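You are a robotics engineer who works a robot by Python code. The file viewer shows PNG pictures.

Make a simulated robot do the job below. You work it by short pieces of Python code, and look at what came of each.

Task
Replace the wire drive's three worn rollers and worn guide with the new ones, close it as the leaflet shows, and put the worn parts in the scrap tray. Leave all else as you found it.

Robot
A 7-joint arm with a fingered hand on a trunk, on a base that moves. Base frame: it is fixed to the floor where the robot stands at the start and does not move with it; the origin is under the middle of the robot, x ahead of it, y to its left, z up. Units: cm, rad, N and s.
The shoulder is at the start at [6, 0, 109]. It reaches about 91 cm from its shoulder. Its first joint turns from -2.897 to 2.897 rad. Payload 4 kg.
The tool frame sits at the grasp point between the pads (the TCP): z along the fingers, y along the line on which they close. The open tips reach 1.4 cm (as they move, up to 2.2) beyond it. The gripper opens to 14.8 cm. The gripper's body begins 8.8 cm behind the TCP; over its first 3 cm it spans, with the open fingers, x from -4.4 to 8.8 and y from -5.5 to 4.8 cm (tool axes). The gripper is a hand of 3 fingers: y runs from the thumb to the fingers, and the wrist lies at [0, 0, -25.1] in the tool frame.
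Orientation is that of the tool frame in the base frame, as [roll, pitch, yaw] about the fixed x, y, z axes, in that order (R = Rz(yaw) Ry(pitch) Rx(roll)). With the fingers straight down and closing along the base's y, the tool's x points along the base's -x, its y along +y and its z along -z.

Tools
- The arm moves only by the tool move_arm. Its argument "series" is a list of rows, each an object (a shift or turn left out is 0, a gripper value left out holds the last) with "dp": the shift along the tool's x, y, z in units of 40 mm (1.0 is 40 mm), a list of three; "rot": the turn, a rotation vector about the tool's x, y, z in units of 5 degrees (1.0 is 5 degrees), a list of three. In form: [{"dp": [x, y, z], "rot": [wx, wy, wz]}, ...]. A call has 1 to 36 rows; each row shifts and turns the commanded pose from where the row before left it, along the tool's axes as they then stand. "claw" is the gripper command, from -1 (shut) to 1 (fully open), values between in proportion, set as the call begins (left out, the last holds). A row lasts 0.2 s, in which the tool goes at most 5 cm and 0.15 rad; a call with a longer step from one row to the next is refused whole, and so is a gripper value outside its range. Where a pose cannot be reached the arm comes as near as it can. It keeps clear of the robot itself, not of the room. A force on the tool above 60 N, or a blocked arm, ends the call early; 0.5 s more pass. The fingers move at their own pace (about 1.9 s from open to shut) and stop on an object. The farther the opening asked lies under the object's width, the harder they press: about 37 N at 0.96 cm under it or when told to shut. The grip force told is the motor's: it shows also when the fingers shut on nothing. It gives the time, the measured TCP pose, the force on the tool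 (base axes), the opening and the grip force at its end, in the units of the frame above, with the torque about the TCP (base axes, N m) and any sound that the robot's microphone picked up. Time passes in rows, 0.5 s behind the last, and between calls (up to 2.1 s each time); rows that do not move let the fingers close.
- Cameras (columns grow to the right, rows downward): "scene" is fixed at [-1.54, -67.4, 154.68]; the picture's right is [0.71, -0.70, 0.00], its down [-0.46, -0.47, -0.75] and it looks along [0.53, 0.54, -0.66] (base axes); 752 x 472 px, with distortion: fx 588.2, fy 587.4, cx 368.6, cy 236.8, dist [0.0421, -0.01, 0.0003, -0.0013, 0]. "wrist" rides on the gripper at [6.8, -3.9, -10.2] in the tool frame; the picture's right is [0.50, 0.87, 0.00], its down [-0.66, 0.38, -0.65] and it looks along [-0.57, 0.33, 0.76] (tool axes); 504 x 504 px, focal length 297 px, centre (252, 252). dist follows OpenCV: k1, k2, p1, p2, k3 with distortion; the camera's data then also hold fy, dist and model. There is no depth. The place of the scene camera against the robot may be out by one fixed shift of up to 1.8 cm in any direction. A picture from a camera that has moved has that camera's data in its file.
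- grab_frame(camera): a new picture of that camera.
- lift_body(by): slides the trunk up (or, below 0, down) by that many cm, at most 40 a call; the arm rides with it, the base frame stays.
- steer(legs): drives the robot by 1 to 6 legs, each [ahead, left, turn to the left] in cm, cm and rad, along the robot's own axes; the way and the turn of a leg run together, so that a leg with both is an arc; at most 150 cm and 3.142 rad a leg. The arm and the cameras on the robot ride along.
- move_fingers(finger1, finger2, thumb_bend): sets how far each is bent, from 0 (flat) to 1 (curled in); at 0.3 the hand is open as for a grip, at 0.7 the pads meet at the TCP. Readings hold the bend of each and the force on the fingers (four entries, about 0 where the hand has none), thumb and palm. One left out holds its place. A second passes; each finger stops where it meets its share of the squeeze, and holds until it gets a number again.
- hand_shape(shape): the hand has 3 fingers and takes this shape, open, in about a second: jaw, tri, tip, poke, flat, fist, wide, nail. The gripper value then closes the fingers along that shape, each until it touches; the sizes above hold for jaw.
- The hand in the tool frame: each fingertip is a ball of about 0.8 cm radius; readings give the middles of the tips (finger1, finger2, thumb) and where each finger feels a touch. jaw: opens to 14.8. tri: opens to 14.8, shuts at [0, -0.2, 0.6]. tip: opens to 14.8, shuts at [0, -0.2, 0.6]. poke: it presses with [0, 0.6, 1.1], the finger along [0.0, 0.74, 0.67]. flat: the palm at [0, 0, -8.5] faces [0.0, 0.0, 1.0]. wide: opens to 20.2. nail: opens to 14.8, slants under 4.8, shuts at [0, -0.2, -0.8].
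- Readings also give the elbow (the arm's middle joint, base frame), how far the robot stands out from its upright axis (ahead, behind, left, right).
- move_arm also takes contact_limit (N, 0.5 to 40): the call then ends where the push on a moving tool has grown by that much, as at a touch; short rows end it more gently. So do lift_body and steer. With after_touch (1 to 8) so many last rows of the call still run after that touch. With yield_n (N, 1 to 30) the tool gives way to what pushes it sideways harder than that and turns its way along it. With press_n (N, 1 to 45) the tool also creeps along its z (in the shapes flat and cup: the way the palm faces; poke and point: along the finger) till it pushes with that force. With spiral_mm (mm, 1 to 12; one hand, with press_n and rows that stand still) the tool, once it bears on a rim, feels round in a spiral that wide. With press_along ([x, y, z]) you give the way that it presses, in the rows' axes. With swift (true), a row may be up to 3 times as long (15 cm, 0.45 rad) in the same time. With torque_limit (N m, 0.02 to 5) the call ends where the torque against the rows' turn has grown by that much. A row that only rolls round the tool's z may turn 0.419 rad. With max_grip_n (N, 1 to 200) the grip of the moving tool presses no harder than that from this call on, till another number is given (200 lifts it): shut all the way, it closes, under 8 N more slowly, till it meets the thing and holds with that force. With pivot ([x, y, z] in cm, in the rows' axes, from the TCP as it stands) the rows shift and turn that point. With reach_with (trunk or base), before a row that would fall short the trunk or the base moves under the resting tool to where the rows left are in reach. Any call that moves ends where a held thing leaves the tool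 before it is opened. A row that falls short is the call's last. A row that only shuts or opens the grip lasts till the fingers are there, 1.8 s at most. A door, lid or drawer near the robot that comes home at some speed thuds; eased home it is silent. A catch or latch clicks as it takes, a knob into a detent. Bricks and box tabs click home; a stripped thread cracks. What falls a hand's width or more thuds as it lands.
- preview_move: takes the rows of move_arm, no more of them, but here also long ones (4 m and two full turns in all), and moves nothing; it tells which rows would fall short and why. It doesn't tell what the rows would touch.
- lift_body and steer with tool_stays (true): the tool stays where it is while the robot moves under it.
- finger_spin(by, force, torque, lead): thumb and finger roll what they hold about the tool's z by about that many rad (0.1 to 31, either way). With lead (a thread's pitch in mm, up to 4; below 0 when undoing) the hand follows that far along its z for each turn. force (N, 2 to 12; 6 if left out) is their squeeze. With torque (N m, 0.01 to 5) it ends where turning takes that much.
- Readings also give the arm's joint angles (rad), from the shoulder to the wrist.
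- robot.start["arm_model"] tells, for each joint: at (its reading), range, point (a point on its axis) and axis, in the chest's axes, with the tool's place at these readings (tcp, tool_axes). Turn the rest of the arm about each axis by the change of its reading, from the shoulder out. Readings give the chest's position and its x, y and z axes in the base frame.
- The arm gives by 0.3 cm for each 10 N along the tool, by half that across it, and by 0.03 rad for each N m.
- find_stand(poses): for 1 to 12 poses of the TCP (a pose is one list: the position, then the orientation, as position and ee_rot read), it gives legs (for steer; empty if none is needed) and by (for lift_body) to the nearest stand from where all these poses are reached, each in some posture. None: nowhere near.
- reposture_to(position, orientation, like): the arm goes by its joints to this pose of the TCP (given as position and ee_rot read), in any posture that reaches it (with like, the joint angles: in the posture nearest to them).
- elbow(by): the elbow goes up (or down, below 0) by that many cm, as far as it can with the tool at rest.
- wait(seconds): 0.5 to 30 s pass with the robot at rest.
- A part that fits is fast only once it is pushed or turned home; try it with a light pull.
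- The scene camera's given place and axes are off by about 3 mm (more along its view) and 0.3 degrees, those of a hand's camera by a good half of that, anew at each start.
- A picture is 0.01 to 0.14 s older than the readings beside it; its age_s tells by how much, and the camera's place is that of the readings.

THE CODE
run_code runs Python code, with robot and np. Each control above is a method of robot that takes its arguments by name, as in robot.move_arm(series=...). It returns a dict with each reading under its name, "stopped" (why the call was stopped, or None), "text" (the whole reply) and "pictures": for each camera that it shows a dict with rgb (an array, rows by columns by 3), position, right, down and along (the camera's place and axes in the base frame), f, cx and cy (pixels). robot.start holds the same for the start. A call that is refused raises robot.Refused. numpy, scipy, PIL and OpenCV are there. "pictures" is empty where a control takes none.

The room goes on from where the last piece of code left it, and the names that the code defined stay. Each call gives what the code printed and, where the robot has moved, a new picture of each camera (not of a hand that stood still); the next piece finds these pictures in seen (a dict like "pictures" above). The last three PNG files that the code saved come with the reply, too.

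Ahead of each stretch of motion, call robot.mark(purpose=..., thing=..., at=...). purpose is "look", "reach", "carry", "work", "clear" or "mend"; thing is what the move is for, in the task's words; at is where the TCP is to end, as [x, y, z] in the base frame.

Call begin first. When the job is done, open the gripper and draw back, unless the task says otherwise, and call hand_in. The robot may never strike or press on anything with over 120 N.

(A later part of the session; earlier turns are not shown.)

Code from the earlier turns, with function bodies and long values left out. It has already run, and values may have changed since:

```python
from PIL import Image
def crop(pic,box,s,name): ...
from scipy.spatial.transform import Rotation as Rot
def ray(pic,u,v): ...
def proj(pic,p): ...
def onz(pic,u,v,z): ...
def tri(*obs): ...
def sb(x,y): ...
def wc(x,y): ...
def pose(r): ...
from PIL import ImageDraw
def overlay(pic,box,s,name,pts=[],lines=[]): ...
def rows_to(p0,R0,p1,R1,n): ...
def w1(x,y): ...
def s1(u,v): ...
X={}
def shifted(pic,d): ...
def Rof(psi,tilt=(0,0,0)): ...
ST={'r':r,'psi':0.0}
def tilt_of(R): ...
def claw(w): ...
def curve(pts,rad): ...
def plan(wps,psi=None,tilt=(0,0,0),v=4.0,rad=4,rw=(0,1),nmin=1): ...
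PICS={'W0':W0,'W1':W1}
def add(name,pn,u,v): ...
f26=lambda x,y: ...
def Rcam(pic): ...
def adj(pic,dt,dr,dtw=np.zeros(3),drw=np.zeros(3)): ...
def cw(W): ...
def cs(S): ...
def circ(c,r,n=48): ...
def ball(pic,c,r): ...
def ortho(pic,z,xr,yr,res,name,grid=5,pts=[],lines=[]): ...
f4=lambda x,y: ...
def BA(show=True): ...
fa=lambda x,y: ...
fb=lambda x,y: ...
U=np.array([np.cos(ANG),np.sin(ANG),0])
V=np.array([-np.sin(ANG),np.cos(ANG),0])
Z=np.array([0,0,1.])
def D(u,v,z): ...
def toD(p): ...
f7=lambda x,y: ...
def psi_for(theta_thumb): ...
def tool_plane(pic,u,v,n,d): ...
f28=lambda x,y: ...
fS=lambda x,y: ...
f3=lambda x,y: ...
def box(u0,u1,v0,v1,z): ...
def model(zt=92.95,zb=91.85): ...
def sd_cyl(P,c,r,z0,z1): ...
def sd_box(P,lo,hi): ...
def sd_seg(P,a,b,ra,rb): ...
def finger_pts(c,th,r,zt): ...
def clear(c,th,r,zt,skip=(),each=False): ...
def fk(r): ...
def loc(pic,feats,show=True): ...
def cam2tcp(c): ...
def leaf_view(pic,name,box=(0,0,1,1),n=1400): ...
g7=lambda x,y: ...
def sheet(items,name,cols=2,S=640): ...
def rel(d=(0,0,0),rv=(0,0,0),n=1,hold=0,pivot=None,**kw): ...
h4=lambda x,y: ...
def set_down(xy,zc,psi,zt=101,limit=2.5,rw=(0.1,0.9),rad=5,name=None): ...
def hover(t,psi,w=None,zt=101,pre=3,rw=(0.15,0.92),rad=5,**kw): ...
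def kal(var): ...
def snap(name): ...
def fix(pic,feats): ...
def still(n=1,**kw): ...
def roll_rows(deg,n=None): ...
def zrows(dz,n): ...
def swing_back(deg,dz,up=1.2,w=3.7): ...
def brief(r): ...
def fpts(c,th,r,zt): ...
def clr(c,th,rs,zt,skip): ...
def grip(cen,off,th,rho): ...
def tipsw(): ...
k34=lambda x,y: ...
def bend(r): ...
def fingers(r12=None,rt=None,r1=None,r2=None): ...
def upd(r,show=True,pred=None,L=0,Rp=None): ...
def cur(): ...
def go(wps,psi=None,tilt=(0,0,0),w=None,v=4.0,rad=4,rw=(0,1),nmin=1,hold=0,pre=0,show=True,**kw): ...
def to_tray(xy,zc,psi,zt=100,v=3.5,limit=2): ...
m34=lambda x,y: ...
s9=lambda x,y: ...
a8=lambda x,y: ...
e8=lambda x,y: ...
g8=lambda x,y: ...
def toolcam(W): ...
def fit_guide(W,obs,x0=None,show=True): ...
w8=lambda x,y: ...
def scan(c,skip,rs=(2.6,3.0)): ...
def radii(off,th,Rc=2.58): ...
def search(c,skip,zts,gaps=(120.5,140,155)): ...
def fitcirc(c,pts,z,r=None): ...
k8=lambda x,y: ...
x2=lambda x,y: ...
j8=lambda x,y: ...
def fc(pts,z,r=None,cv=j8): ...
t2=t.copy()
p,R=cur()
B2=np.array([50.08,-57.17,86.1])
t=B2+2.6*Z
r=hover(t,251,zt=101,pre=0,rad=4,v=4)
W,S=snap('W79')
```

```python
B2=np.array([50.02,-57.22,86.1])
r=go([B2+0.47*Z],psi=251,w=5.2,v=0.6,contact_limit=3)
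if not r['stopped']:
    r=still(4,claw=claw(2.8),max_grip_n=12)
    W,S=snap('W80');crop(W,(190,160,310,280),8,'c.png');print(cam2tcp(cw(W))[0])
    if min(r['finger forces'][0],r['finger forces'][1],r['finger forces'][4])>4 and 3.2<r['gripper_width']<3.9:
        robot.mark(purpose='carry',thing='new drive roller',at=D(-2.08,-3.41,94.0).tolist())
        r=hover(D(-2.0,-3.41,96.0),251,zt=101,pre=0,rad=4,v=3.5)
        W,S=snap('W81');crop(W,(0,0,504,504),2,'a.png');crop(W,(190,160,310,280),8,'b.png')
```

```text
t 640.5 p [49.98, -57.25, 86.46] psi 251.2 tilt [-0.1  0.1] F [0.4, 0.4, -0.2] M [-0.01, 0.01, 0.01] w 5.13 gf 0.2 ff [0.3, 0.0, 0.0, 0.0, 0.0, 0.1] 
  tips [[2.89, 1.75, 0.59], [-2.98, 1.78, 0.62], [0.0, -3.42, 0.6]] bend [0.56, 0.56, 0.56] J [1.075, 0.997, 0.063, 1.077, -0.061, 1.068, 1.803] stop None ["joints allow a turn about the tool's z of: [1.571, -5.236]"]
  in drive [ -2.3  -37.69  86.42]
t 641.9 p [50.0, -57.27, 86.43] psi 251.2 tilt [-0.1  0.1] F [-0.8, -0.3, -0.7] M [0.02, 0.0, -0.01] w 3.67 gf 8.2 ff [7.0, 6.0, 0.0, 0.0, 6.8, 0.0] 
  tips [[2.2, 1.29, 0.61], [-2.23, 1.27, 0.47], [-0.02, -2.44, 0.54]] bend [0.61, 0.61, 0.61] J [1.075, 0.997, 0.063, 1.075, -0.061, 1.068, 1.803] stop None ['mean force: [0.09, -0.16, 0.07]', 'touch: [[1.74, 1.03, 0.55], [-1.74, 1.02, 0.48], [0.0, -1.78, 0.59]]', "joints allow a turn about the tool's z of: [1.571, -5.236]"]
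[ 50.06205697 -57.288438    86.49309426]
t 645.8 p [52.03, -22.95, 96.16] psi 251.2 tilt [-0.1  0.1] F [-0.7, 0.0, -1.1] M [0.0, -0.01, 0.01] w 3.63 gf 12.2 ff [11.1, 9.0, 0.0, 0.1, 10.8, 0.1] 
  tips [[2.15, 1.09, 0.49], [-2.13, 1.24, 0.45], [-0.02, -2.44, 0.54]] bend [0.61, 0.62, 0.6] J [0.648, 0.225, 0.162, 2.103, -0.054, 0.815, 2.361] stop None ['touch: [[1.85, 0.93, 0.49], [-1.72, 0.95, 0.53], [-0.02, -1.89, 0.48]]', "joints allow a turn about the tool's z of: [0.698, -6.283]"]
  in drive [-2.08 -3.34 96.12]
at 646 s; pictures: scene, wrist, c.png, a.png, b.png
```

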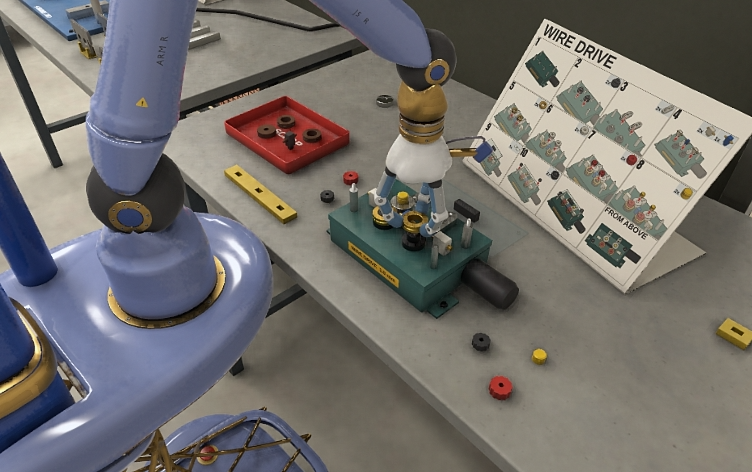

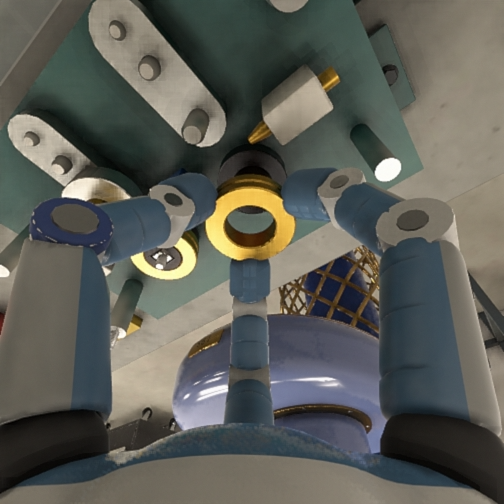

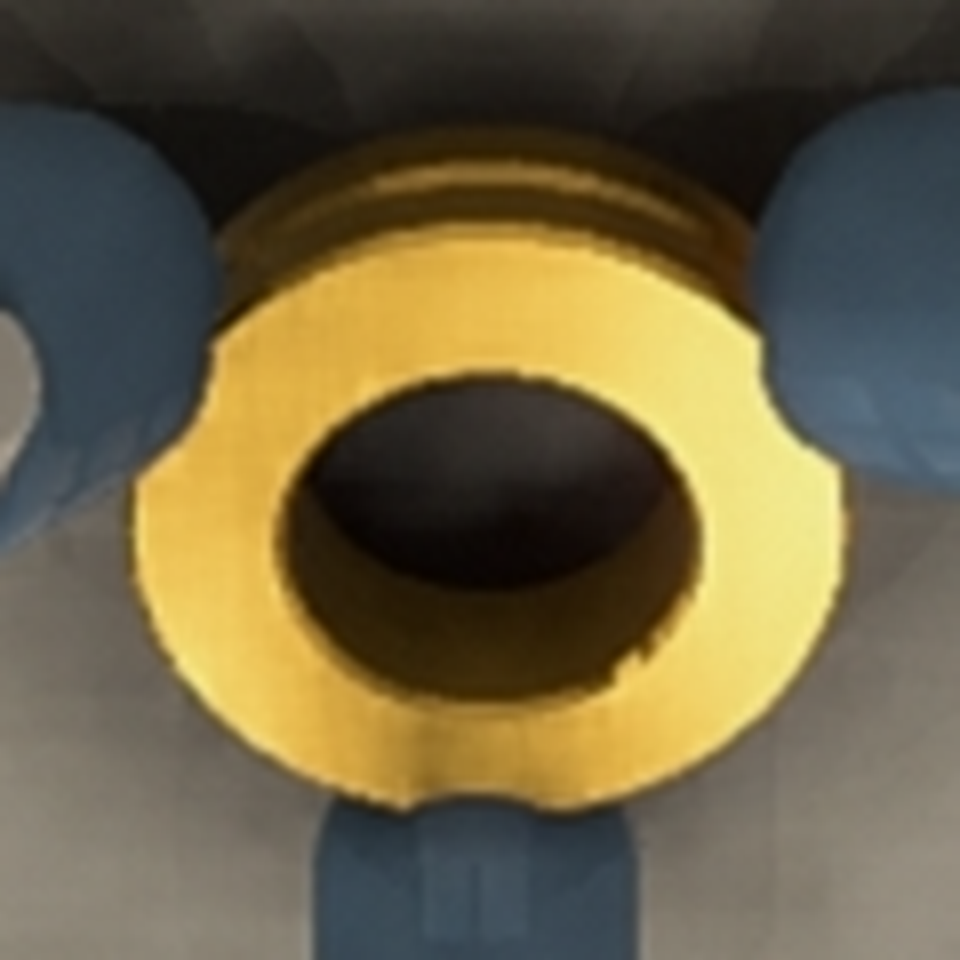

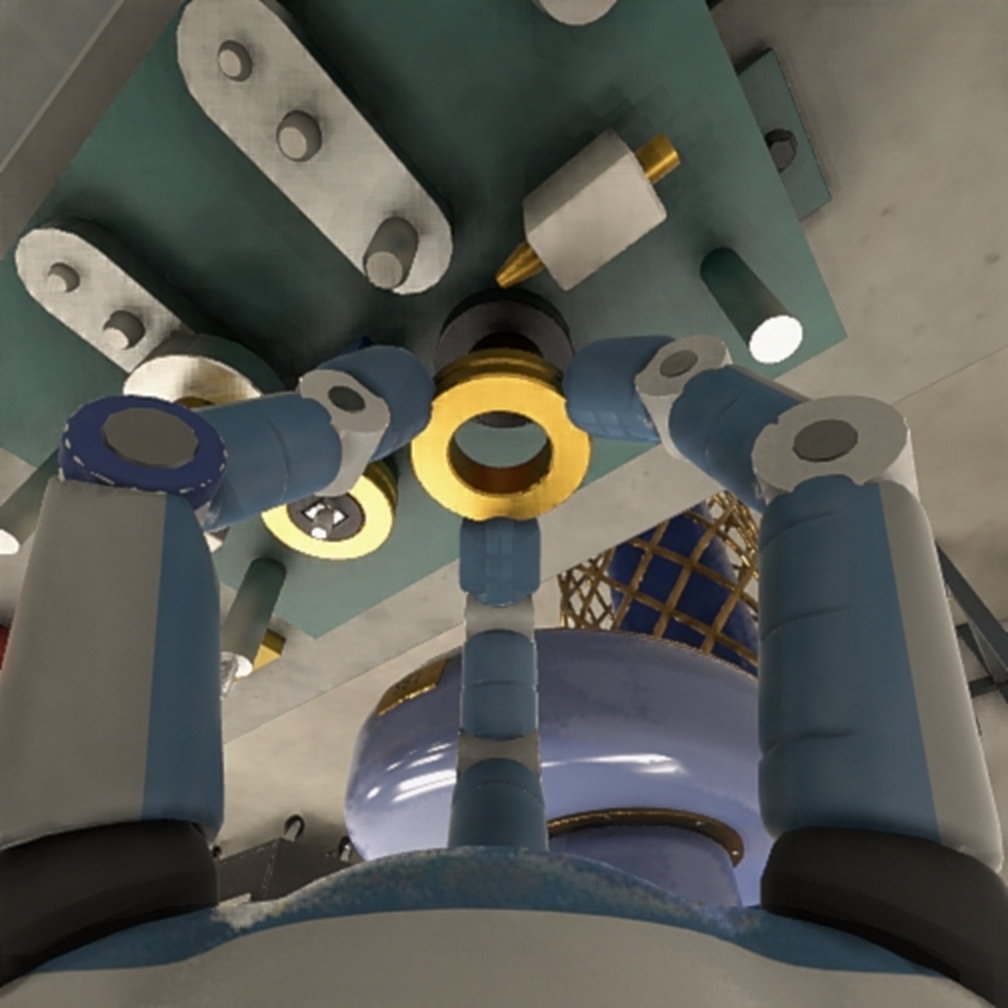

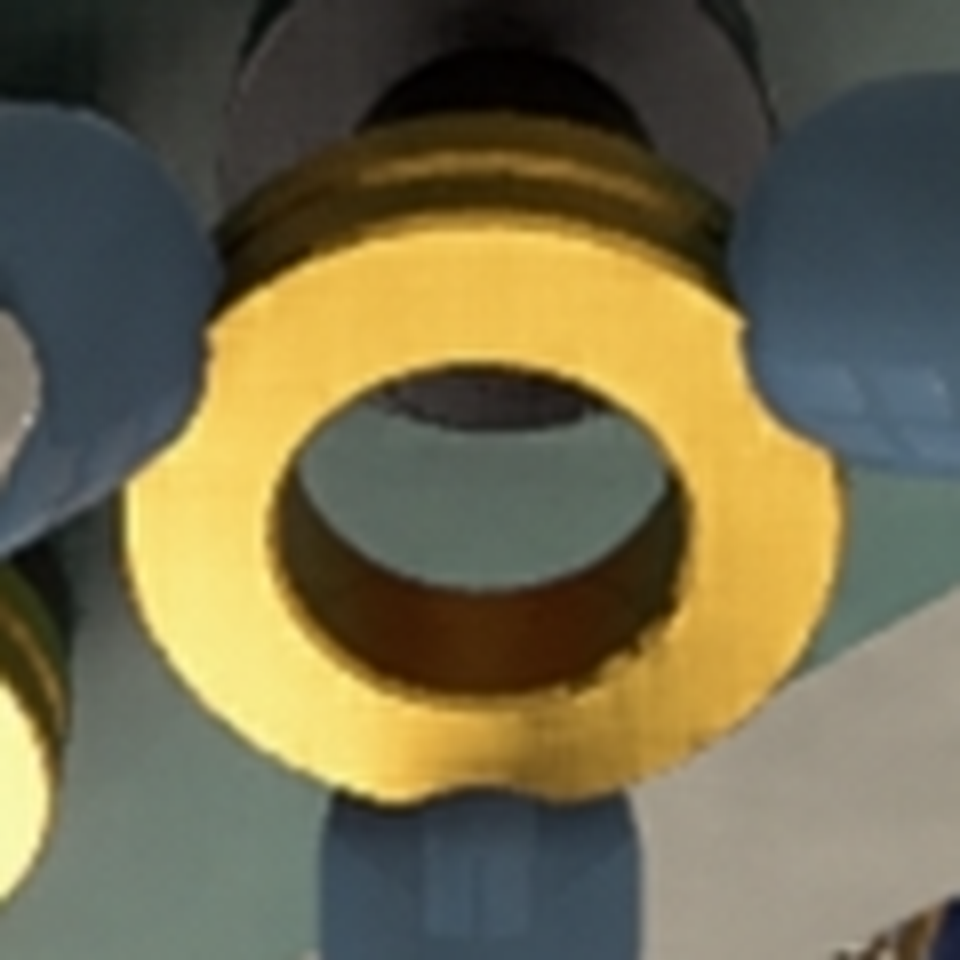

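```python
W=PICS['W81']
c=fix(W,[(X['axR'],x2(385,270)),(X['sL'],x2(322,532)),(X['postNR'],x2(775,340)),(X['cNR'],x2(846,336)),(X['cNL'],x2(316,637))])
p,R=cam2tcp(c)
outer2=[(120,520),(160,650),(250,748),(700,752),(800,665),(844,520),(480,226),(310,262),(650,264)]
low2=[(298,462),(335,527),(400,575),(480,590),(570,575),(630,538),(668,478)]
for dz in (0.3,0.4): print(dz,fc(outer2,p[2]-dz)[:2],fc(low2,p[2]-dz-1.22,1.12)[0])
print('flange',fc([(217,170),(245,62),(772,135),(745,55),(385,408),(490,432),(595,415)],91.85))
print('boss base',fc([(358,130),(410,75),(500,45),(590,72),(648,140)],91.85,1.07))
```

```text
loc [-0.02 -0.03  0.16] [-0.02 -0.03  0.11] res [-0.1  0.7 -1.   0.4  0.7 -1.4 -0.3  0.6  0.7 -0.8]
tcp in drive [-1.98 -3.22 96.24] was [-2.04 -3.28 96.11] aim [-1.99 -3.26 96.19]
0.3 (array([-2.01, -3.29, 95.94]), 1.96) [-2.1  -3.25 94.72]
0.4 (array([-2.07, -3.24, 95.84]), 1.98) [-2.16 -3.2  94.62]
flange (array([-2.09, -3.34, 91.85]), 1.9, array([-0.  ,  0.  , -0.01,  0.01, -0.01,  0.01,  0.  ]))
boss base (array([-2.11, -3.35, 91.85]), 2.0, array([-0.  , -0.01,  0.01, -0.  , -0.01]))
at 646 s; pictures: none, as the robot has not moved
```

```python
p,R=cur();t=p+0.01*U-0.11*V;t[2]=94.9
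r=go([t],psi=251,v=0.5,contact_limit=2.5)
W,S=snap('W82');crop(W,(0,0,504,504),2,'a.png');crop(W,(190,160,310,280),8,'b.png')
```

```text
t 646.9 p [52.17, -23.11, 94.79] psi 250.9 tilt [ 0.2 -0.2] F [-0.7, 0.0, -1.5] M [-0.02, 0.0, -0.01] w 3.63 gf 12.3 ff [10.2, 9.9, 0.0, 0.0, 11.0, 0.0] 
  tips [[2.2, 1.19, 0.5], [-2.24, 1.17, 0.52], [-0.02, -2.44, 0.54]] bend [0.61, 0.61, 0.6] J [0.705, 0.257, 0.222, 2.115, -0.075, 0.775, 2.37] stop None ['touch: [[1.65, 0.92, 0.52], [-1.74, 0.9, 0.51], [0.04, -1.84, 0.48]]', "joints allow a turn about the tool's z of: [0.698, -6.283]"]
  in drive [-1.95 -3.46 94.75]
at 647 s; pictures: scene, wrist, a.png, b.png
```

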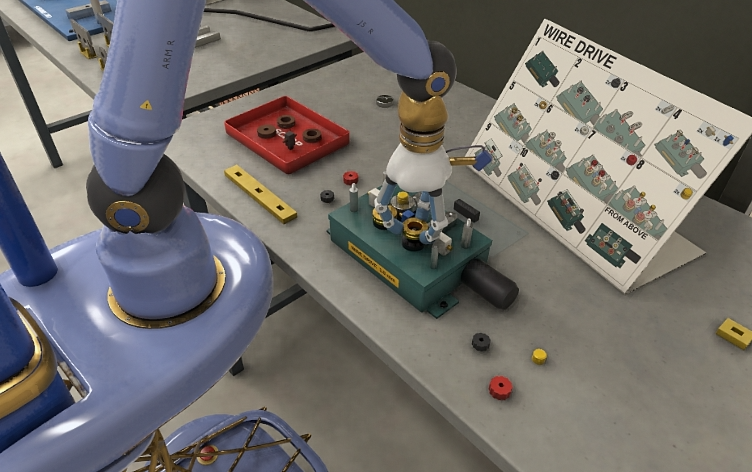

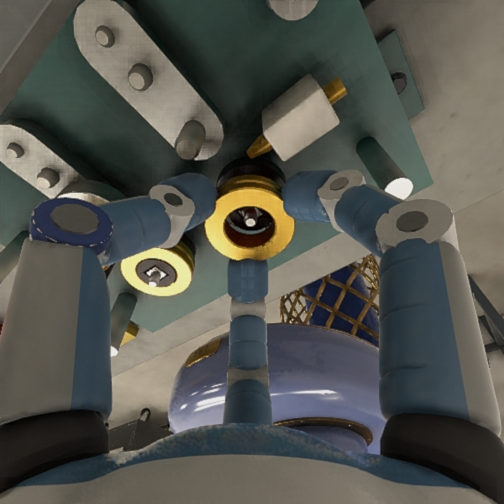

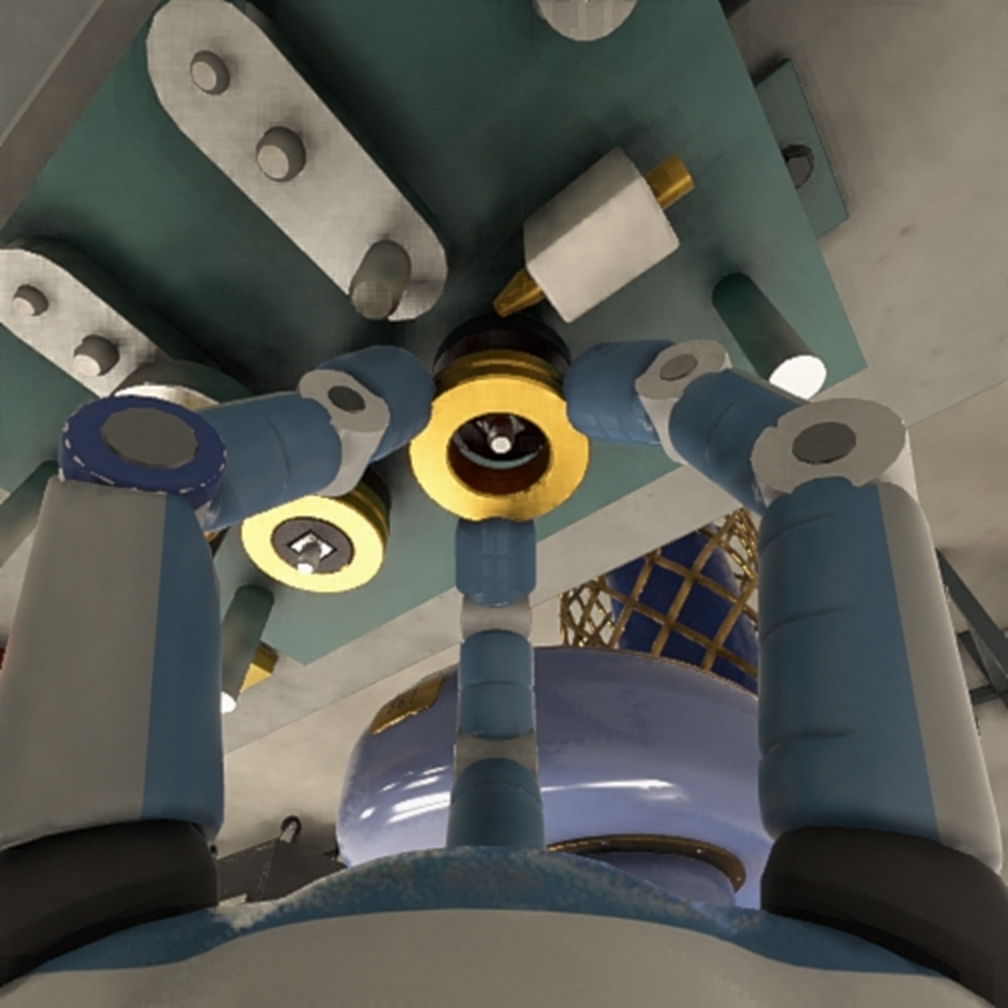

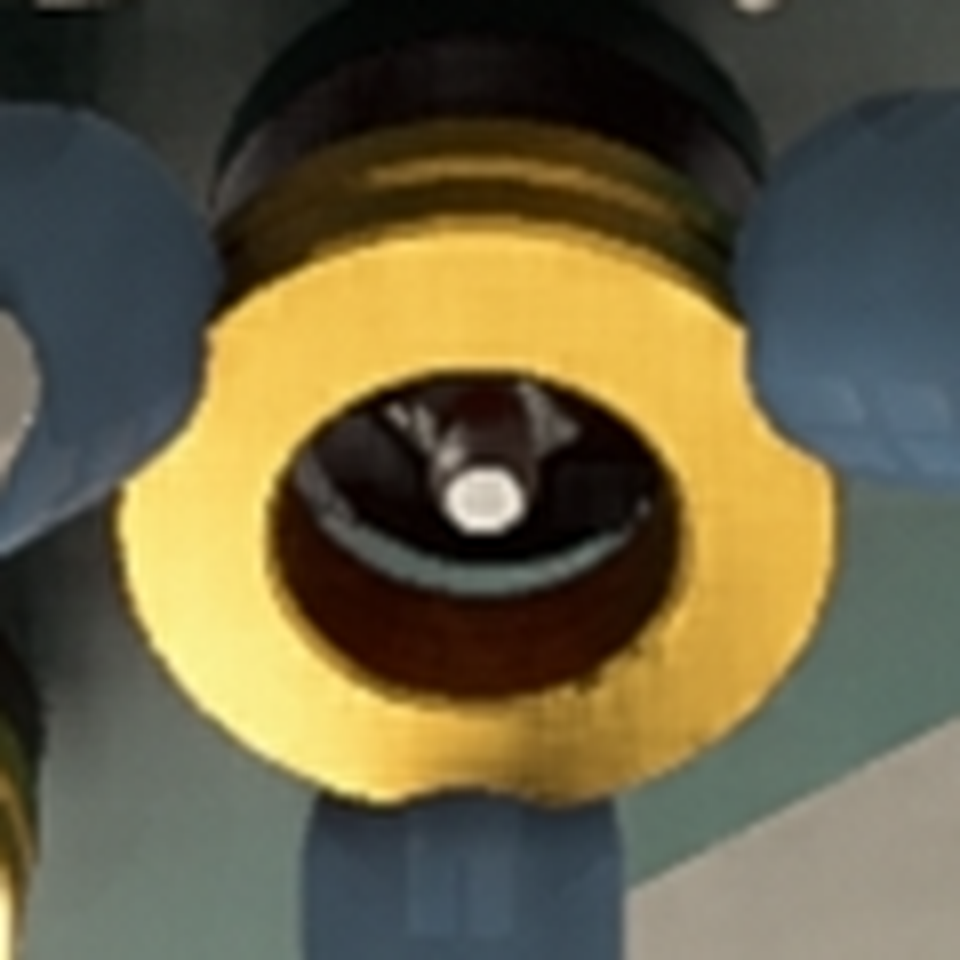

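```python
p,R=cur();t=p-0.02*U-0.03*V;t2=t.copy();t[2]=p[2]-0.08;t2[2]=93.85
r=go([t,t2],psi=251,v=0.2,rad=0.03,contact_limit=2.5)
W,S=snap('W83');crop(W,(190,160,310,280),8,'a.png')
if ST['p'][2]<94.3:
    r=still(3,claw=claw(4.2))
    W,S=snap('W84');crop(W,(190,160,310,280),8,'b.png')
```

```text
t 648.5 p [52.12, -23.09, 93.9] psi 250.9 tilt [ 0.2 -0.2] F [-1.3, 1.5, -0.1] M [-0.03, 0.01, -0.04] w 3.63 gf 12.1 ff [10.2, 9.7, 0.0, 0.1, 11.2, 0.0] 
  tips [[2.15, 1.26, 0.54], [-2.15, 1.1, 0.46], [-0.02, -2.44, 0.54]] bend [0.61, 0.61, 0.6] J [0.7, 0.278, 0.216, 2.124, -0.082, 0.747, 2.374] stop None ['touch: [[1.72, 0.89, 0.49], [-1.63, 0.89, 0.53], [0.0, -1.86, 0.55]]', "joints allow a turn about the tool's z of: [0.698, -6.283]"]
  in drive [-2.   -3.46 93.83]
t 650.2 p [52.14, -23.1, 93.9] psi 250.9 tilt [ 0.2 -0.2] F [-0.6, -0.6, 0.3] M [0.01, 0.01, 0.03] w 4.21 gf 0.2 ff [0.1, 0.1, 0.0, 0.0, 0.0, 0.0] 
  tips [[2.53, 1.43, 0.61], [-2.48, 1.4, 0.63], [0.03, -2.94, 0.57]] bend [0.59, 0.59, 0.59] J [0.7, 0.278, 0.215, 2.124, -0.082, 0.747, 2.374] stop None ['mean force: [-0.09, 0.24, -0.22]', "joints allow a turn about the tool's z of: [0.698, -6.283]"]
at 650 s; pictures: scene, wrist, a.png, b.png
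```

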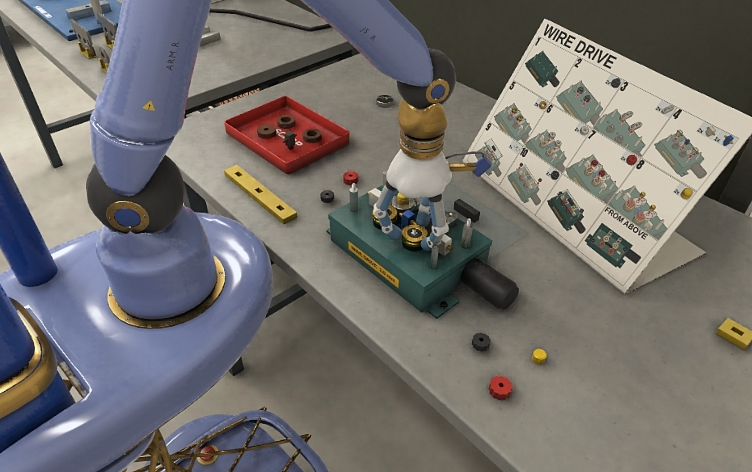

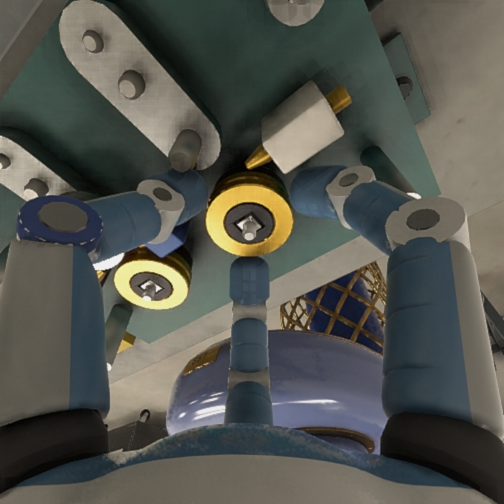

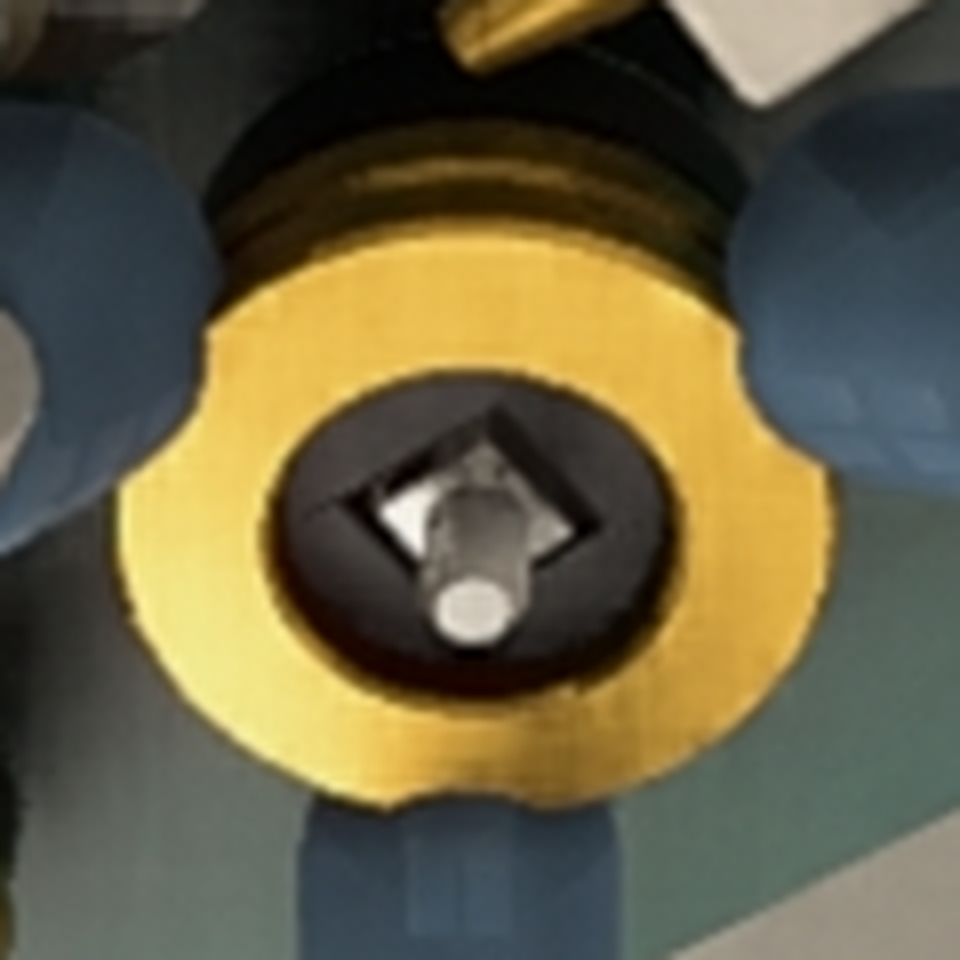

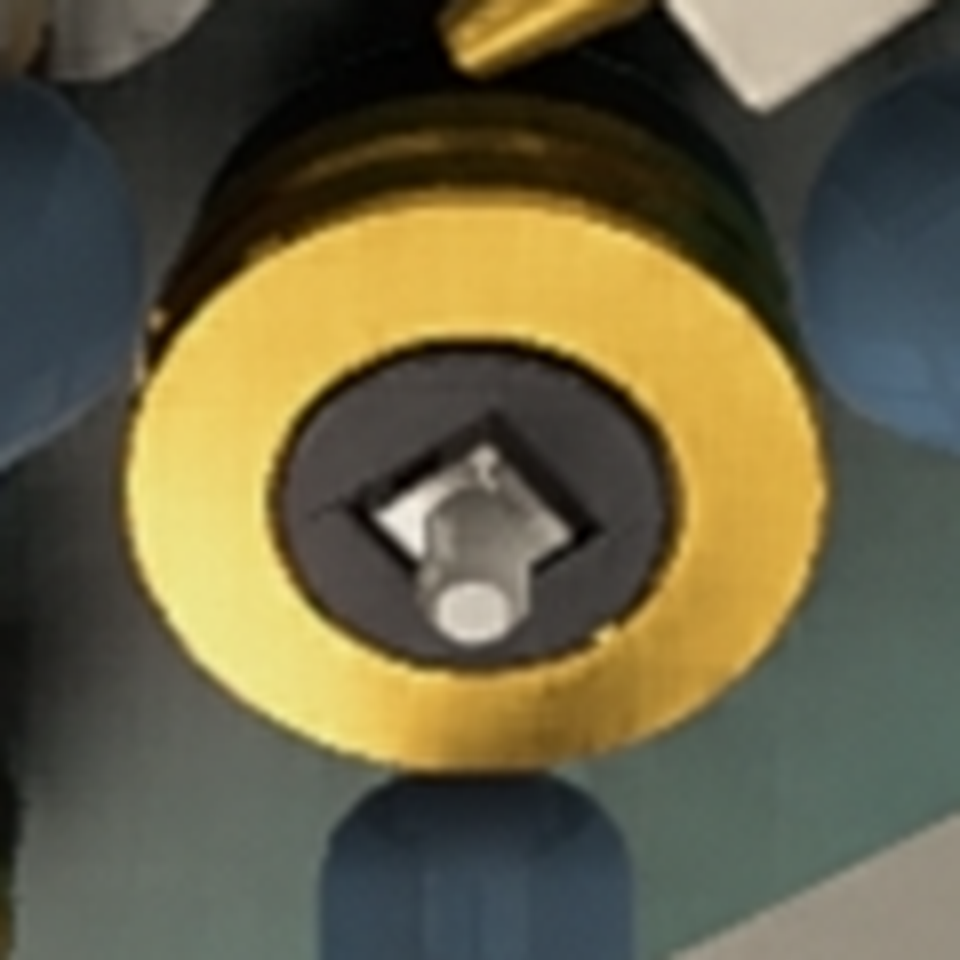

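```python
ax=np.array([13.35,-5.05])
def sil(c,u,v):
    o,d=ray(c,u,v);t=((ax-o[:2])@d[:2])/(d[:2]@d[:2]);q=o+t*d;return round(float(np.linalg.norm(q[:2]-ax)),1),round(float(q[2]),1)
c=cw(PICS['W81'])
print('column',[sil(c,*x2(*k)) for k in [(560,580),(560,610),(563,635),(745,495),(762,540)]])
print('disc',[sil(c,*x2(*k)) for k in [(346,800),(355,750),(380,705),(420,668),(365,860)]])
c=cw(PICS['W75']);print('column',[sil(c,*x2(*k)) for k in [(665,528),(680,580),(700,640),(718,705)]],'disc',[sil(c,*x2(*k)) for k in [(254,770),(270,700),(310,650),(290,855),(758,770),(720,705)]])
S=cs(PICS['SW84']);print('scene disc',[sil(S,*k) for k in [(271,262),(268,290),(255,325),(225,360),(260,232)]])
S=cs(PICS['SW79']);crop(cs(PICS['SW61']),(365,85,405,115),24,'a.png');crop(PICS['SW84'],(0,250,380,472),3,'b.png')
e=Rot.from_matrix(Rof(200)).as_euler('xyz').tolist()
print(robot.find_stand(poses=[[88.7,18.7,86.6]+e,[51.5,-47.7,86.4]+e,[54.5,0.46,86.5]+e])['text'])
```

```text
column [(5.9, 61.9), (6.2, 66.1), (6.1, 69.4), (15.9, 58.2), (15.5, 64.7)]
disc [(23.8, 88.4), (23.9, 84.8), (22.6, 80.6), (19.8, 75.9), (21.9, 91.7)]
column [(13.0, 60.4), (12.9, 67.8), (13.1, 74.9), (13.0, 81.2)] disc [(23.5, 88.4), (23.9, 83.6), (22.2, 78.2), (19.9, 92.6), (14.4, 86.8), (13.2, 81.2)]
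scene disc [(20.3, 96.1), (19.3, 90.4), (16.5, 82.6), (10.9, 74.7), (19.5, 101.6)]
legs: [[22.5, 0.0, 0.0]]
by: -20.0
at 650 s; pictures: scene, wrist, a.png, b.png
```

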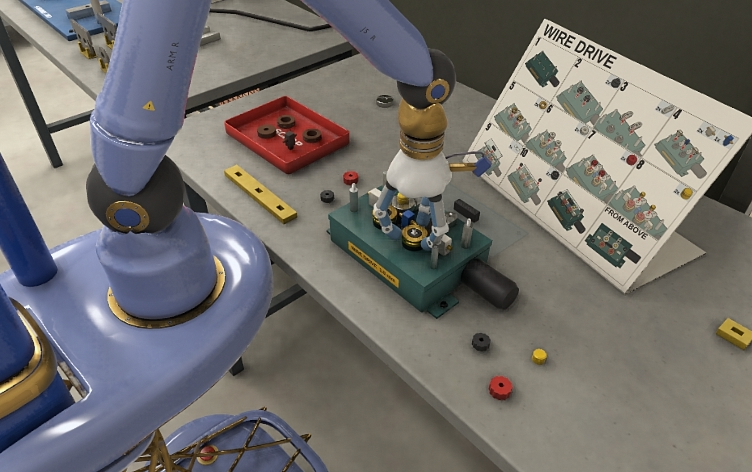

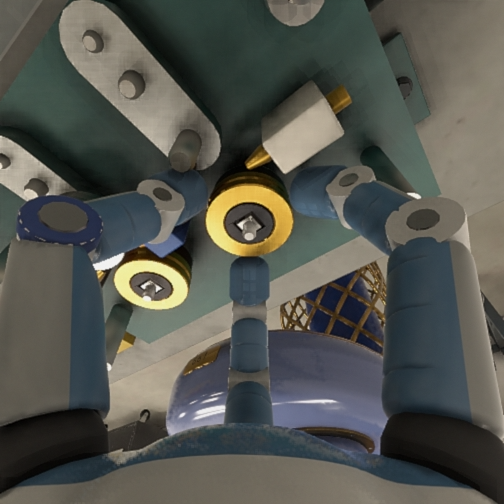

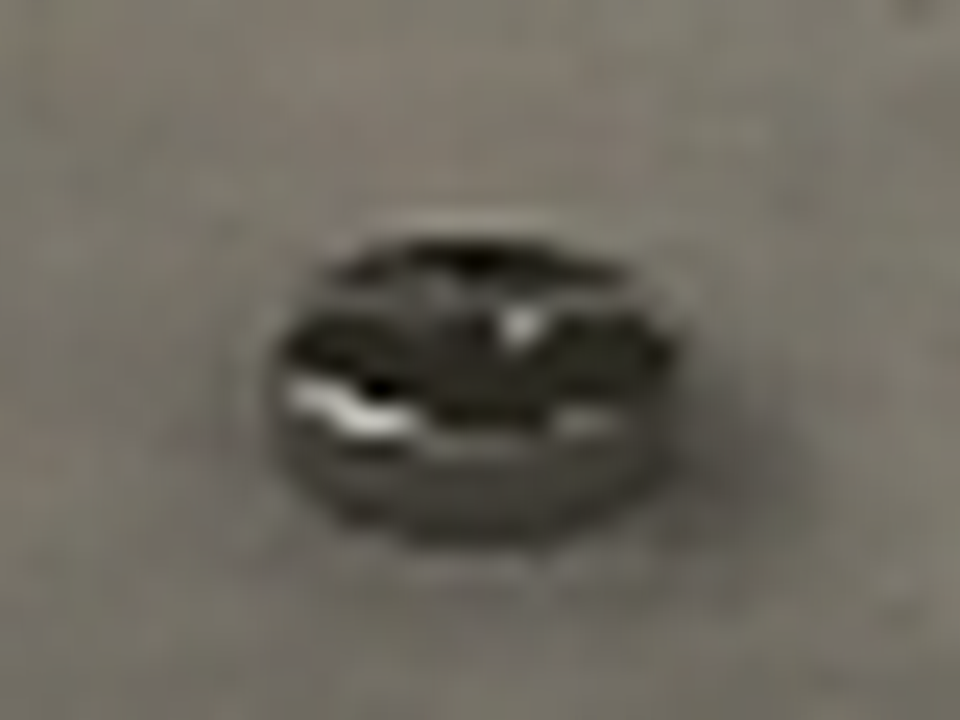

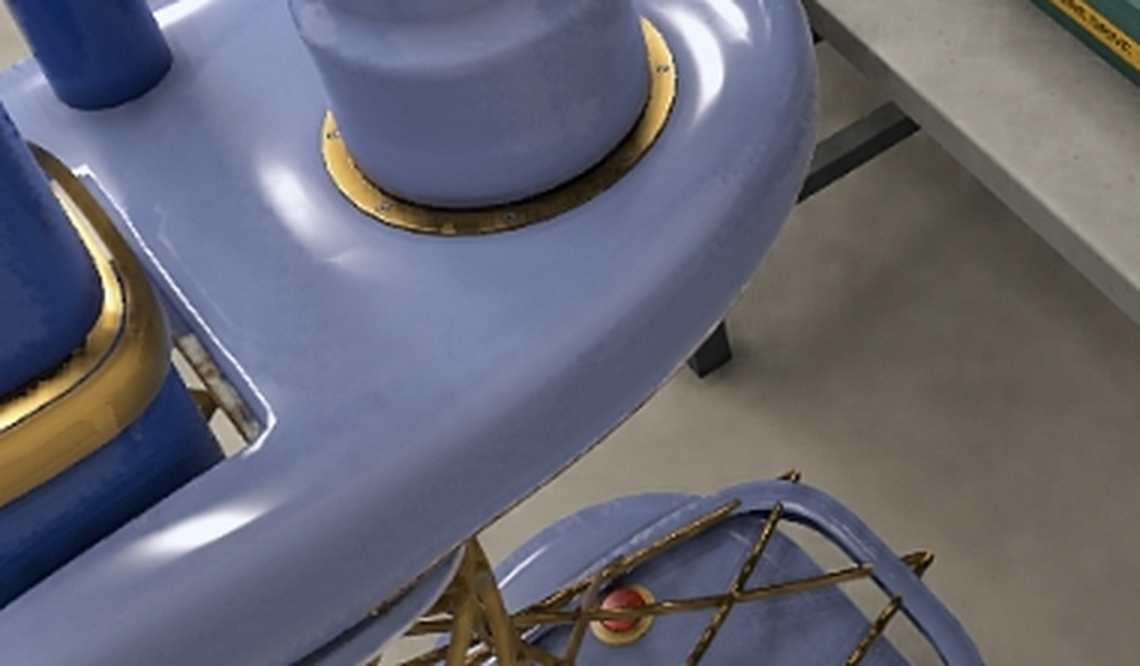

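```python
names=['W56','W57','W62','W63','W65','W66','W67','W71','W75','W76','W77','W81','W82','W84','W39','W41','W53']
def bgmask(rgb):
    # pixels that are surely not the lavender platform: floor/table greys, lattice gold
    a=rgb.astype(float);r_,g_,b_=a[...,0],a[...,1],a[...,2]
    return (b_<r_-3)&(a.mean(-1)>70)&(a.mean(-1)<190)&(r_-b_<30)
xs=np.arange(20,46,0.25);zs=np.arange(70,105,0.25)
out=[]
for y in (-5.05,-15,5):
    G_=np.stack(np.meshgrid(xs,zs),-1).reshape(-1,2);Pn=np.c_[G_[:,0],np.full(len(G_),y),G_[:,1]];cnt=np.zeros(len(Pn))
    for n in names+['SW84']:
        c=cs(PICS[n]) if n[0]=='S' else cw(PICS[n]);m=bgmask(c['rgb']).copy()
        if n[0]=='W':
            m[425:]=False;m[190:,:135]=False;m[190:,365:]=False;m[160:,225:275]=False;m[160:275,135:365]=False
        uv=proj(c,Pn);dep=(Pn-c['position'])@np.array(c['along']);H,Wd=m.shape
        ok=(dep>1)&(uv[:,0]>0)&(uv[:,0]<Wd-1)&(uv[:,1]>0)&(uv[:,1]<H-1)
        # rays that pass through the table say nothing
        o=np.array(c['position']);tt=(84.87-o[2])/(Pn[:,2]-o[2]+1e-9);hit=o+tt[:,None]*(Pn-o);ok&=~((tt>0)&(tt<1)&(hit[:,0]>36.5))
        idx=np.where(ok)[0];cnt[idx]+=m[uv[idx,1].round().astype(int),uv[idx,0].round().astype(int)]
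    im=Image.fromarray((255-np.clip(cnt.reshape(len(zs),len(xs))[::-1]*85,0,255)).astype('uint8')).resize((len(xs)*4,len(zs)*4),0).convert('RGB');d=ImageDraw.Draw(im)
    for x in range(20,46,5): d.line([(x-20)*16,0,(x-20)*16,560],fill=(255,0,0));d.text(((x-20)*16+2,2),str(x),fill=(255,0,0))
    for z in range(70,105,5): d.line([0,(105-z)*16,416,(105-z)*16],fill=(0,150,255));d.text((2,(105-z)*16-10),str(z),fill=(0,150,255))
    out.append(im)
sh=Image.new('RGB',(416*3,560))
for i,im in enumerate(out): sh.paste(im,(416*i,0))
sh.save('a.png')
S=cs(PICS['SW61']);print(onz(S,365+478/24-.5,85+335/24-.5,86.1))
for n,k in [('W75',(376,628)),('W81',(408,688)),('W66',(622,668))]: print(n,k)
print(tri((cw(PICS['W75']),*x2(376,628)),(cw(PICS['W81']),*x2(408,688)),(cw(PICS['W66']),*x2(622,668)),(cw(PICS['W62']),*x2(125,290))))
```

```text
[88.61682413 18.76725466 86.1       ]
W75 (376, 628)
W81 (408, 688)
W66 (622, 668)
(array([36.27, -1.02, 84.92]), [0.17, 0.15, 0.32, 0.1])
at 650 s; pictures: a.png
```

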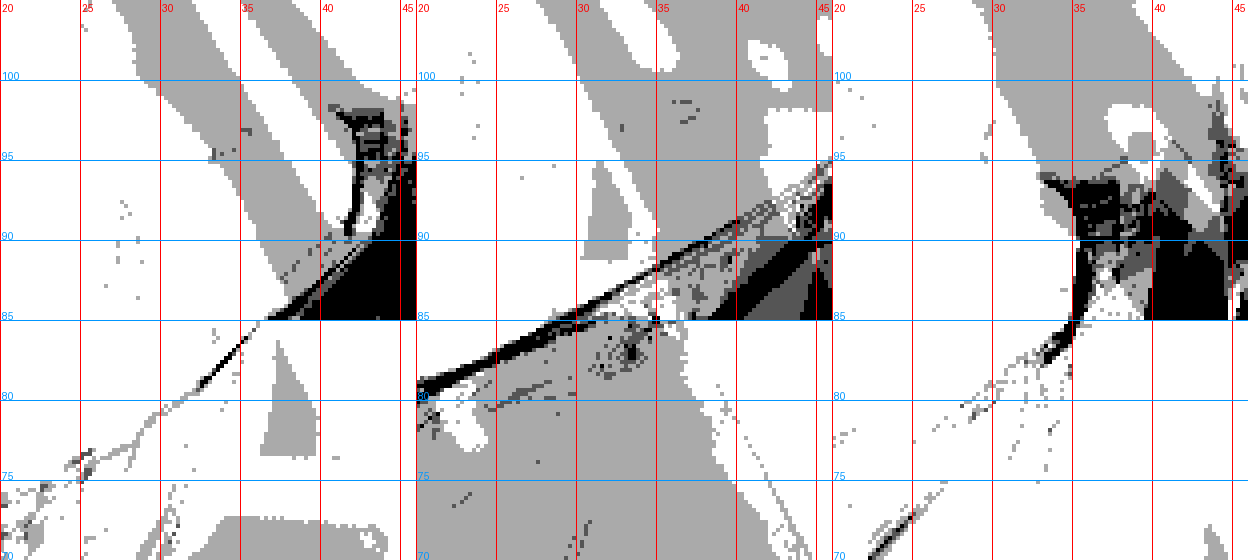

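```python
S=cs(PICS['SW84']);A=cw(PICS['W75']);B=cw(PICS['W81']);C_=cw(PICS['W62'])
print('ring',tri((S,166.5,283),(A,*x2(543,838))))
for z in (88,90,92,94): print(z,onz(S,166.5,283,z).round(1),onz(A,*x2(543,838),z).round(1))
# platform outline seen from above in W62/W63 and the table's edge
for n,pts in [('W62',[(65,0),(100,100),(125,200),(136,290),(130,350),(120,385)]),('W63',[(0,150),(30,220),(55,290),(62,350),(50,420)])]:
    c=cw(PICS[n]);print(n,c['position'].round(1),[onz(c,*x2(*k),85.5).round(1)[:2].tolist() for k in pts])
c=cw(PICS['W62']);print('edge',[onz(c,*x2(*k),84.87).round(1)[:2].tolist() for k in [(305,0),(268,130),(235,260),(200,390)]])
print('edge scene',[onz(S,*k,84.87).round(1)[:2].tolist() for k in [(272,248),(380,345),(500,450),(160,135)]])
crop(PICS['W62'],(0,0,170,240),4,'a.png');crop(PICS['W57'],(80,330,330,440),4,'b.png')
overlay(S,(0,150,400,472),2.8,'c.png',lines=[circ(np.array([13.35,-5.05,z]),r) for z,r in [(85,23.3),(95,20)]],pts=[np.array([36.27,-1.02,84.92]),np.array([19.5,-5.05,109]),np.array([19.5,-5.05,92])])
```

```text
ring (array([19.83, -4.91, 91.64]), [0.23, 0.23])
88 [21.1 -0.9 88. ] [10.6 -1.8 88. ]
90 [20.4 -2.9 90. ] [15.9 -3.7 90. ]
92 [19.8 -4.9 92. ] [21.2 -5.6 92. ]
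94 [19.1 -7.  94. ] [26.5 -7.5 94. ]
W62 [ 43.5  10.4 102.8] [[34.9, 5.8], [35.7, 4.1], [36.4, 2.0], [36.9, -0.4], [36.9, -2.6], [36.7, -4.1]]
W63 [43.5 10.8 99.1] [[35.7, 4.1], [36.2, 2.9], [36.7, 1.4], [36.9, -0.2], [36.6, -2.6]]
edge [[39.5, 8.2], [39.3, 5.2], [39.2, 1.4], [38.9, -3.6]]
edge scene [[39.1, -2.8], [37.5, -30.2], [36.6, -51.9], [44.2, 42.7]]
at 650 s; pictures: a.png, b.png, c.png
```

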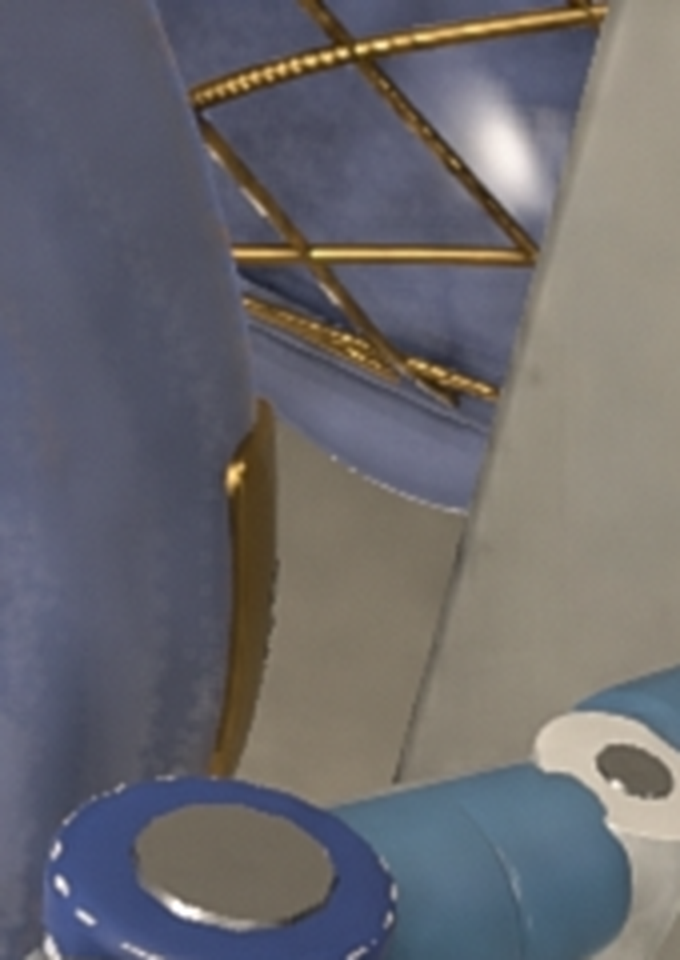

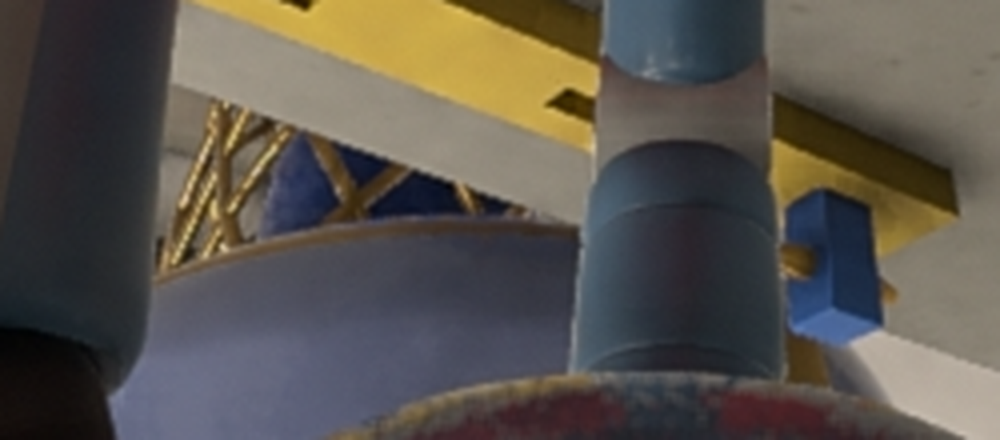

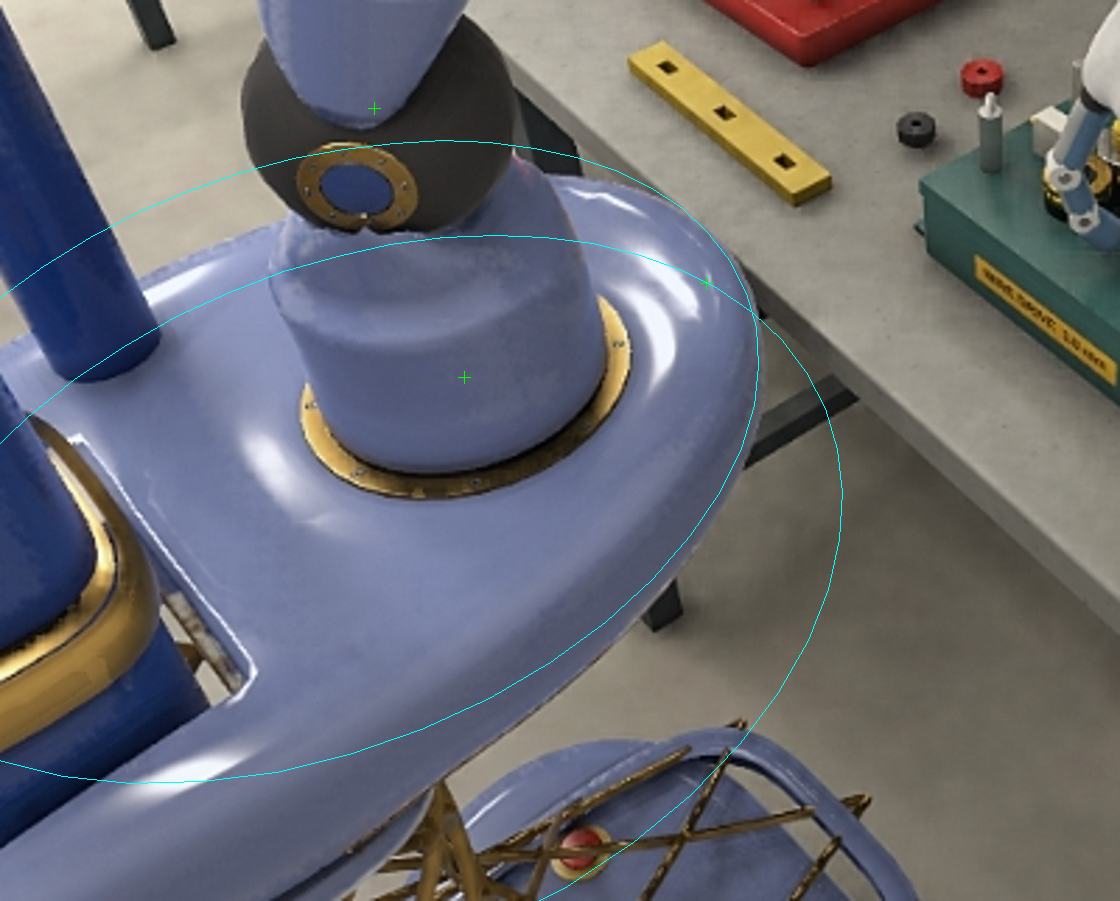

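```python
SR=np.array([88.62,18.77,86.1])
robot.mark(purpose='reach',thing='new pressure roller',at=(SR+0.5*Z).tolist())
p,R=cur();r=go([[p[0],p[1],101],[66,-11,102]],psi=200,rad=4,rw=(0.2,1))
r=upd(robot.steer(legs=[[1.8,22.5,0]],contact_limit=10) if False else robot.steer(legs=[[1.8,22.5,0]]),True)
print(r['text'])
W,S=snap('W85');crop(W,(0,0,504,504),2,'a.png')
t=SR+0.5*Z
for a in (3,4,5,6):
    rows,_=plan([[t[0]-2,t[1],97],t+2.5*Z,t],psi=150,tilt=(0,-np.radians(a),0),rad=4);print(a,robot.preview_move(series=rows)['text'][:300])
```

```text
t 652.7 p [65.94, -11.12, 102.06] psi 199.8 tilt [-0.3  0. ] F [0.1, -0.1, -0.5] M [0.02, -0.01, 0.0] w 4.19 gf 0.0 ff [0.0, 0.0, 0.0, 0.0, 0.0, 0.1] 
  tips [[2.53, 1.43, 0.61], [-2.48, 1.4, 0.63], [0.03, -2.94, 0.57]] bend [0.59, 0.59, 0.59] J [0.478, 0.424, 0.463, 1.648, -0.209, 1.121, 1.957] stop None ["joints allow a turn about the tool's z of: [1.222, -5.585]"]
  in drive [ 11.13   9.3  102.  ]
t 654.9 p [67.59, 11.55, 101.98] psi 199.8 tilt [-0.2 -0. ] F [0.6, 0.3, 0.0] M [0.0, 0.03, 0.04] w 4.19 gf 0.0 ff [0.1, 0.0, 0.1, 0.0, 0.0, 0.1] 
  tips [[2.53, 1.43, 0.61], [-2.48, 1.4, 0.63], [0.03, -2.94, 0.57]] bend [0.59, 0.59, 0.59] J [0.48, 0.422, 0.461, 1.649, -0.209, 1.119, 1.957] stop None []
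t: 654.9
position: [67.59, 11.55, 101.98]
ee_rot: [3.139, -0.001, -0.346]
force: [0.6, 0.3, 0.0]
moment: [0.0, 0.03, 0.04]
gripper_width: 4.19
finger_force: 0.0
shape: tip
bend: [0.59, 0.59, 0.59]
finger forces: [0.1, 0.0, 0.1, 0.0, 0.0, 0.1]
fingertips: [[2.53, 1.43, 0.61], [-2.48, 1.4, 0.63], [0.03, -2.94, 0.57]]
joint angles: [0.48, 0.422, 0.461, 1.649, -0.209, 1.119, 1.957]
elbow: [36.92, 11.32, 138.0]
trunk travel left (down, up): [-52.2, 6.8]
robot x, y, heading: [15.53, 17.61, 0.003]
stands out: [62.9, 30.6, 30.5, 30.7]
chest position: [15.36, 17.66, 108.65]
chest axes: [[1.0, 0.0001, -0.0001], [-0.0001, 1.0, 0.0001], [0.0001, -0.0001, 1.0]]
3 every row is in reach
fingertips at the last pose, as now bent (base frame): [[91.5, 18.8, 86.2], [87.1, 16.3, 85.9], [87.2, 21.3, 85.9]]
4 every row is in reach
fingertips at the last pose, as now bent (base frame): [[91.5, 18.8, 86.2], [87.1, 16.3, 85.9], [87.2, 21.3, 85.9]]
5 every row is in reach
fingertips at the last pose, as now bent (base frame): [[91.5, 18.8, 86.3], [87.2, 16.3, 85.9], [87.2, 21.3, 85.9]]
6 every row is in reach
fingertips at the last pose, as now bent (base frame): [[91.5, 18.8, 86.3], [87.2, 16.3, 85.9], [87.2, 21.3, 85.9]]
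at 655 s; pictures: scene, wrist, a.png
```

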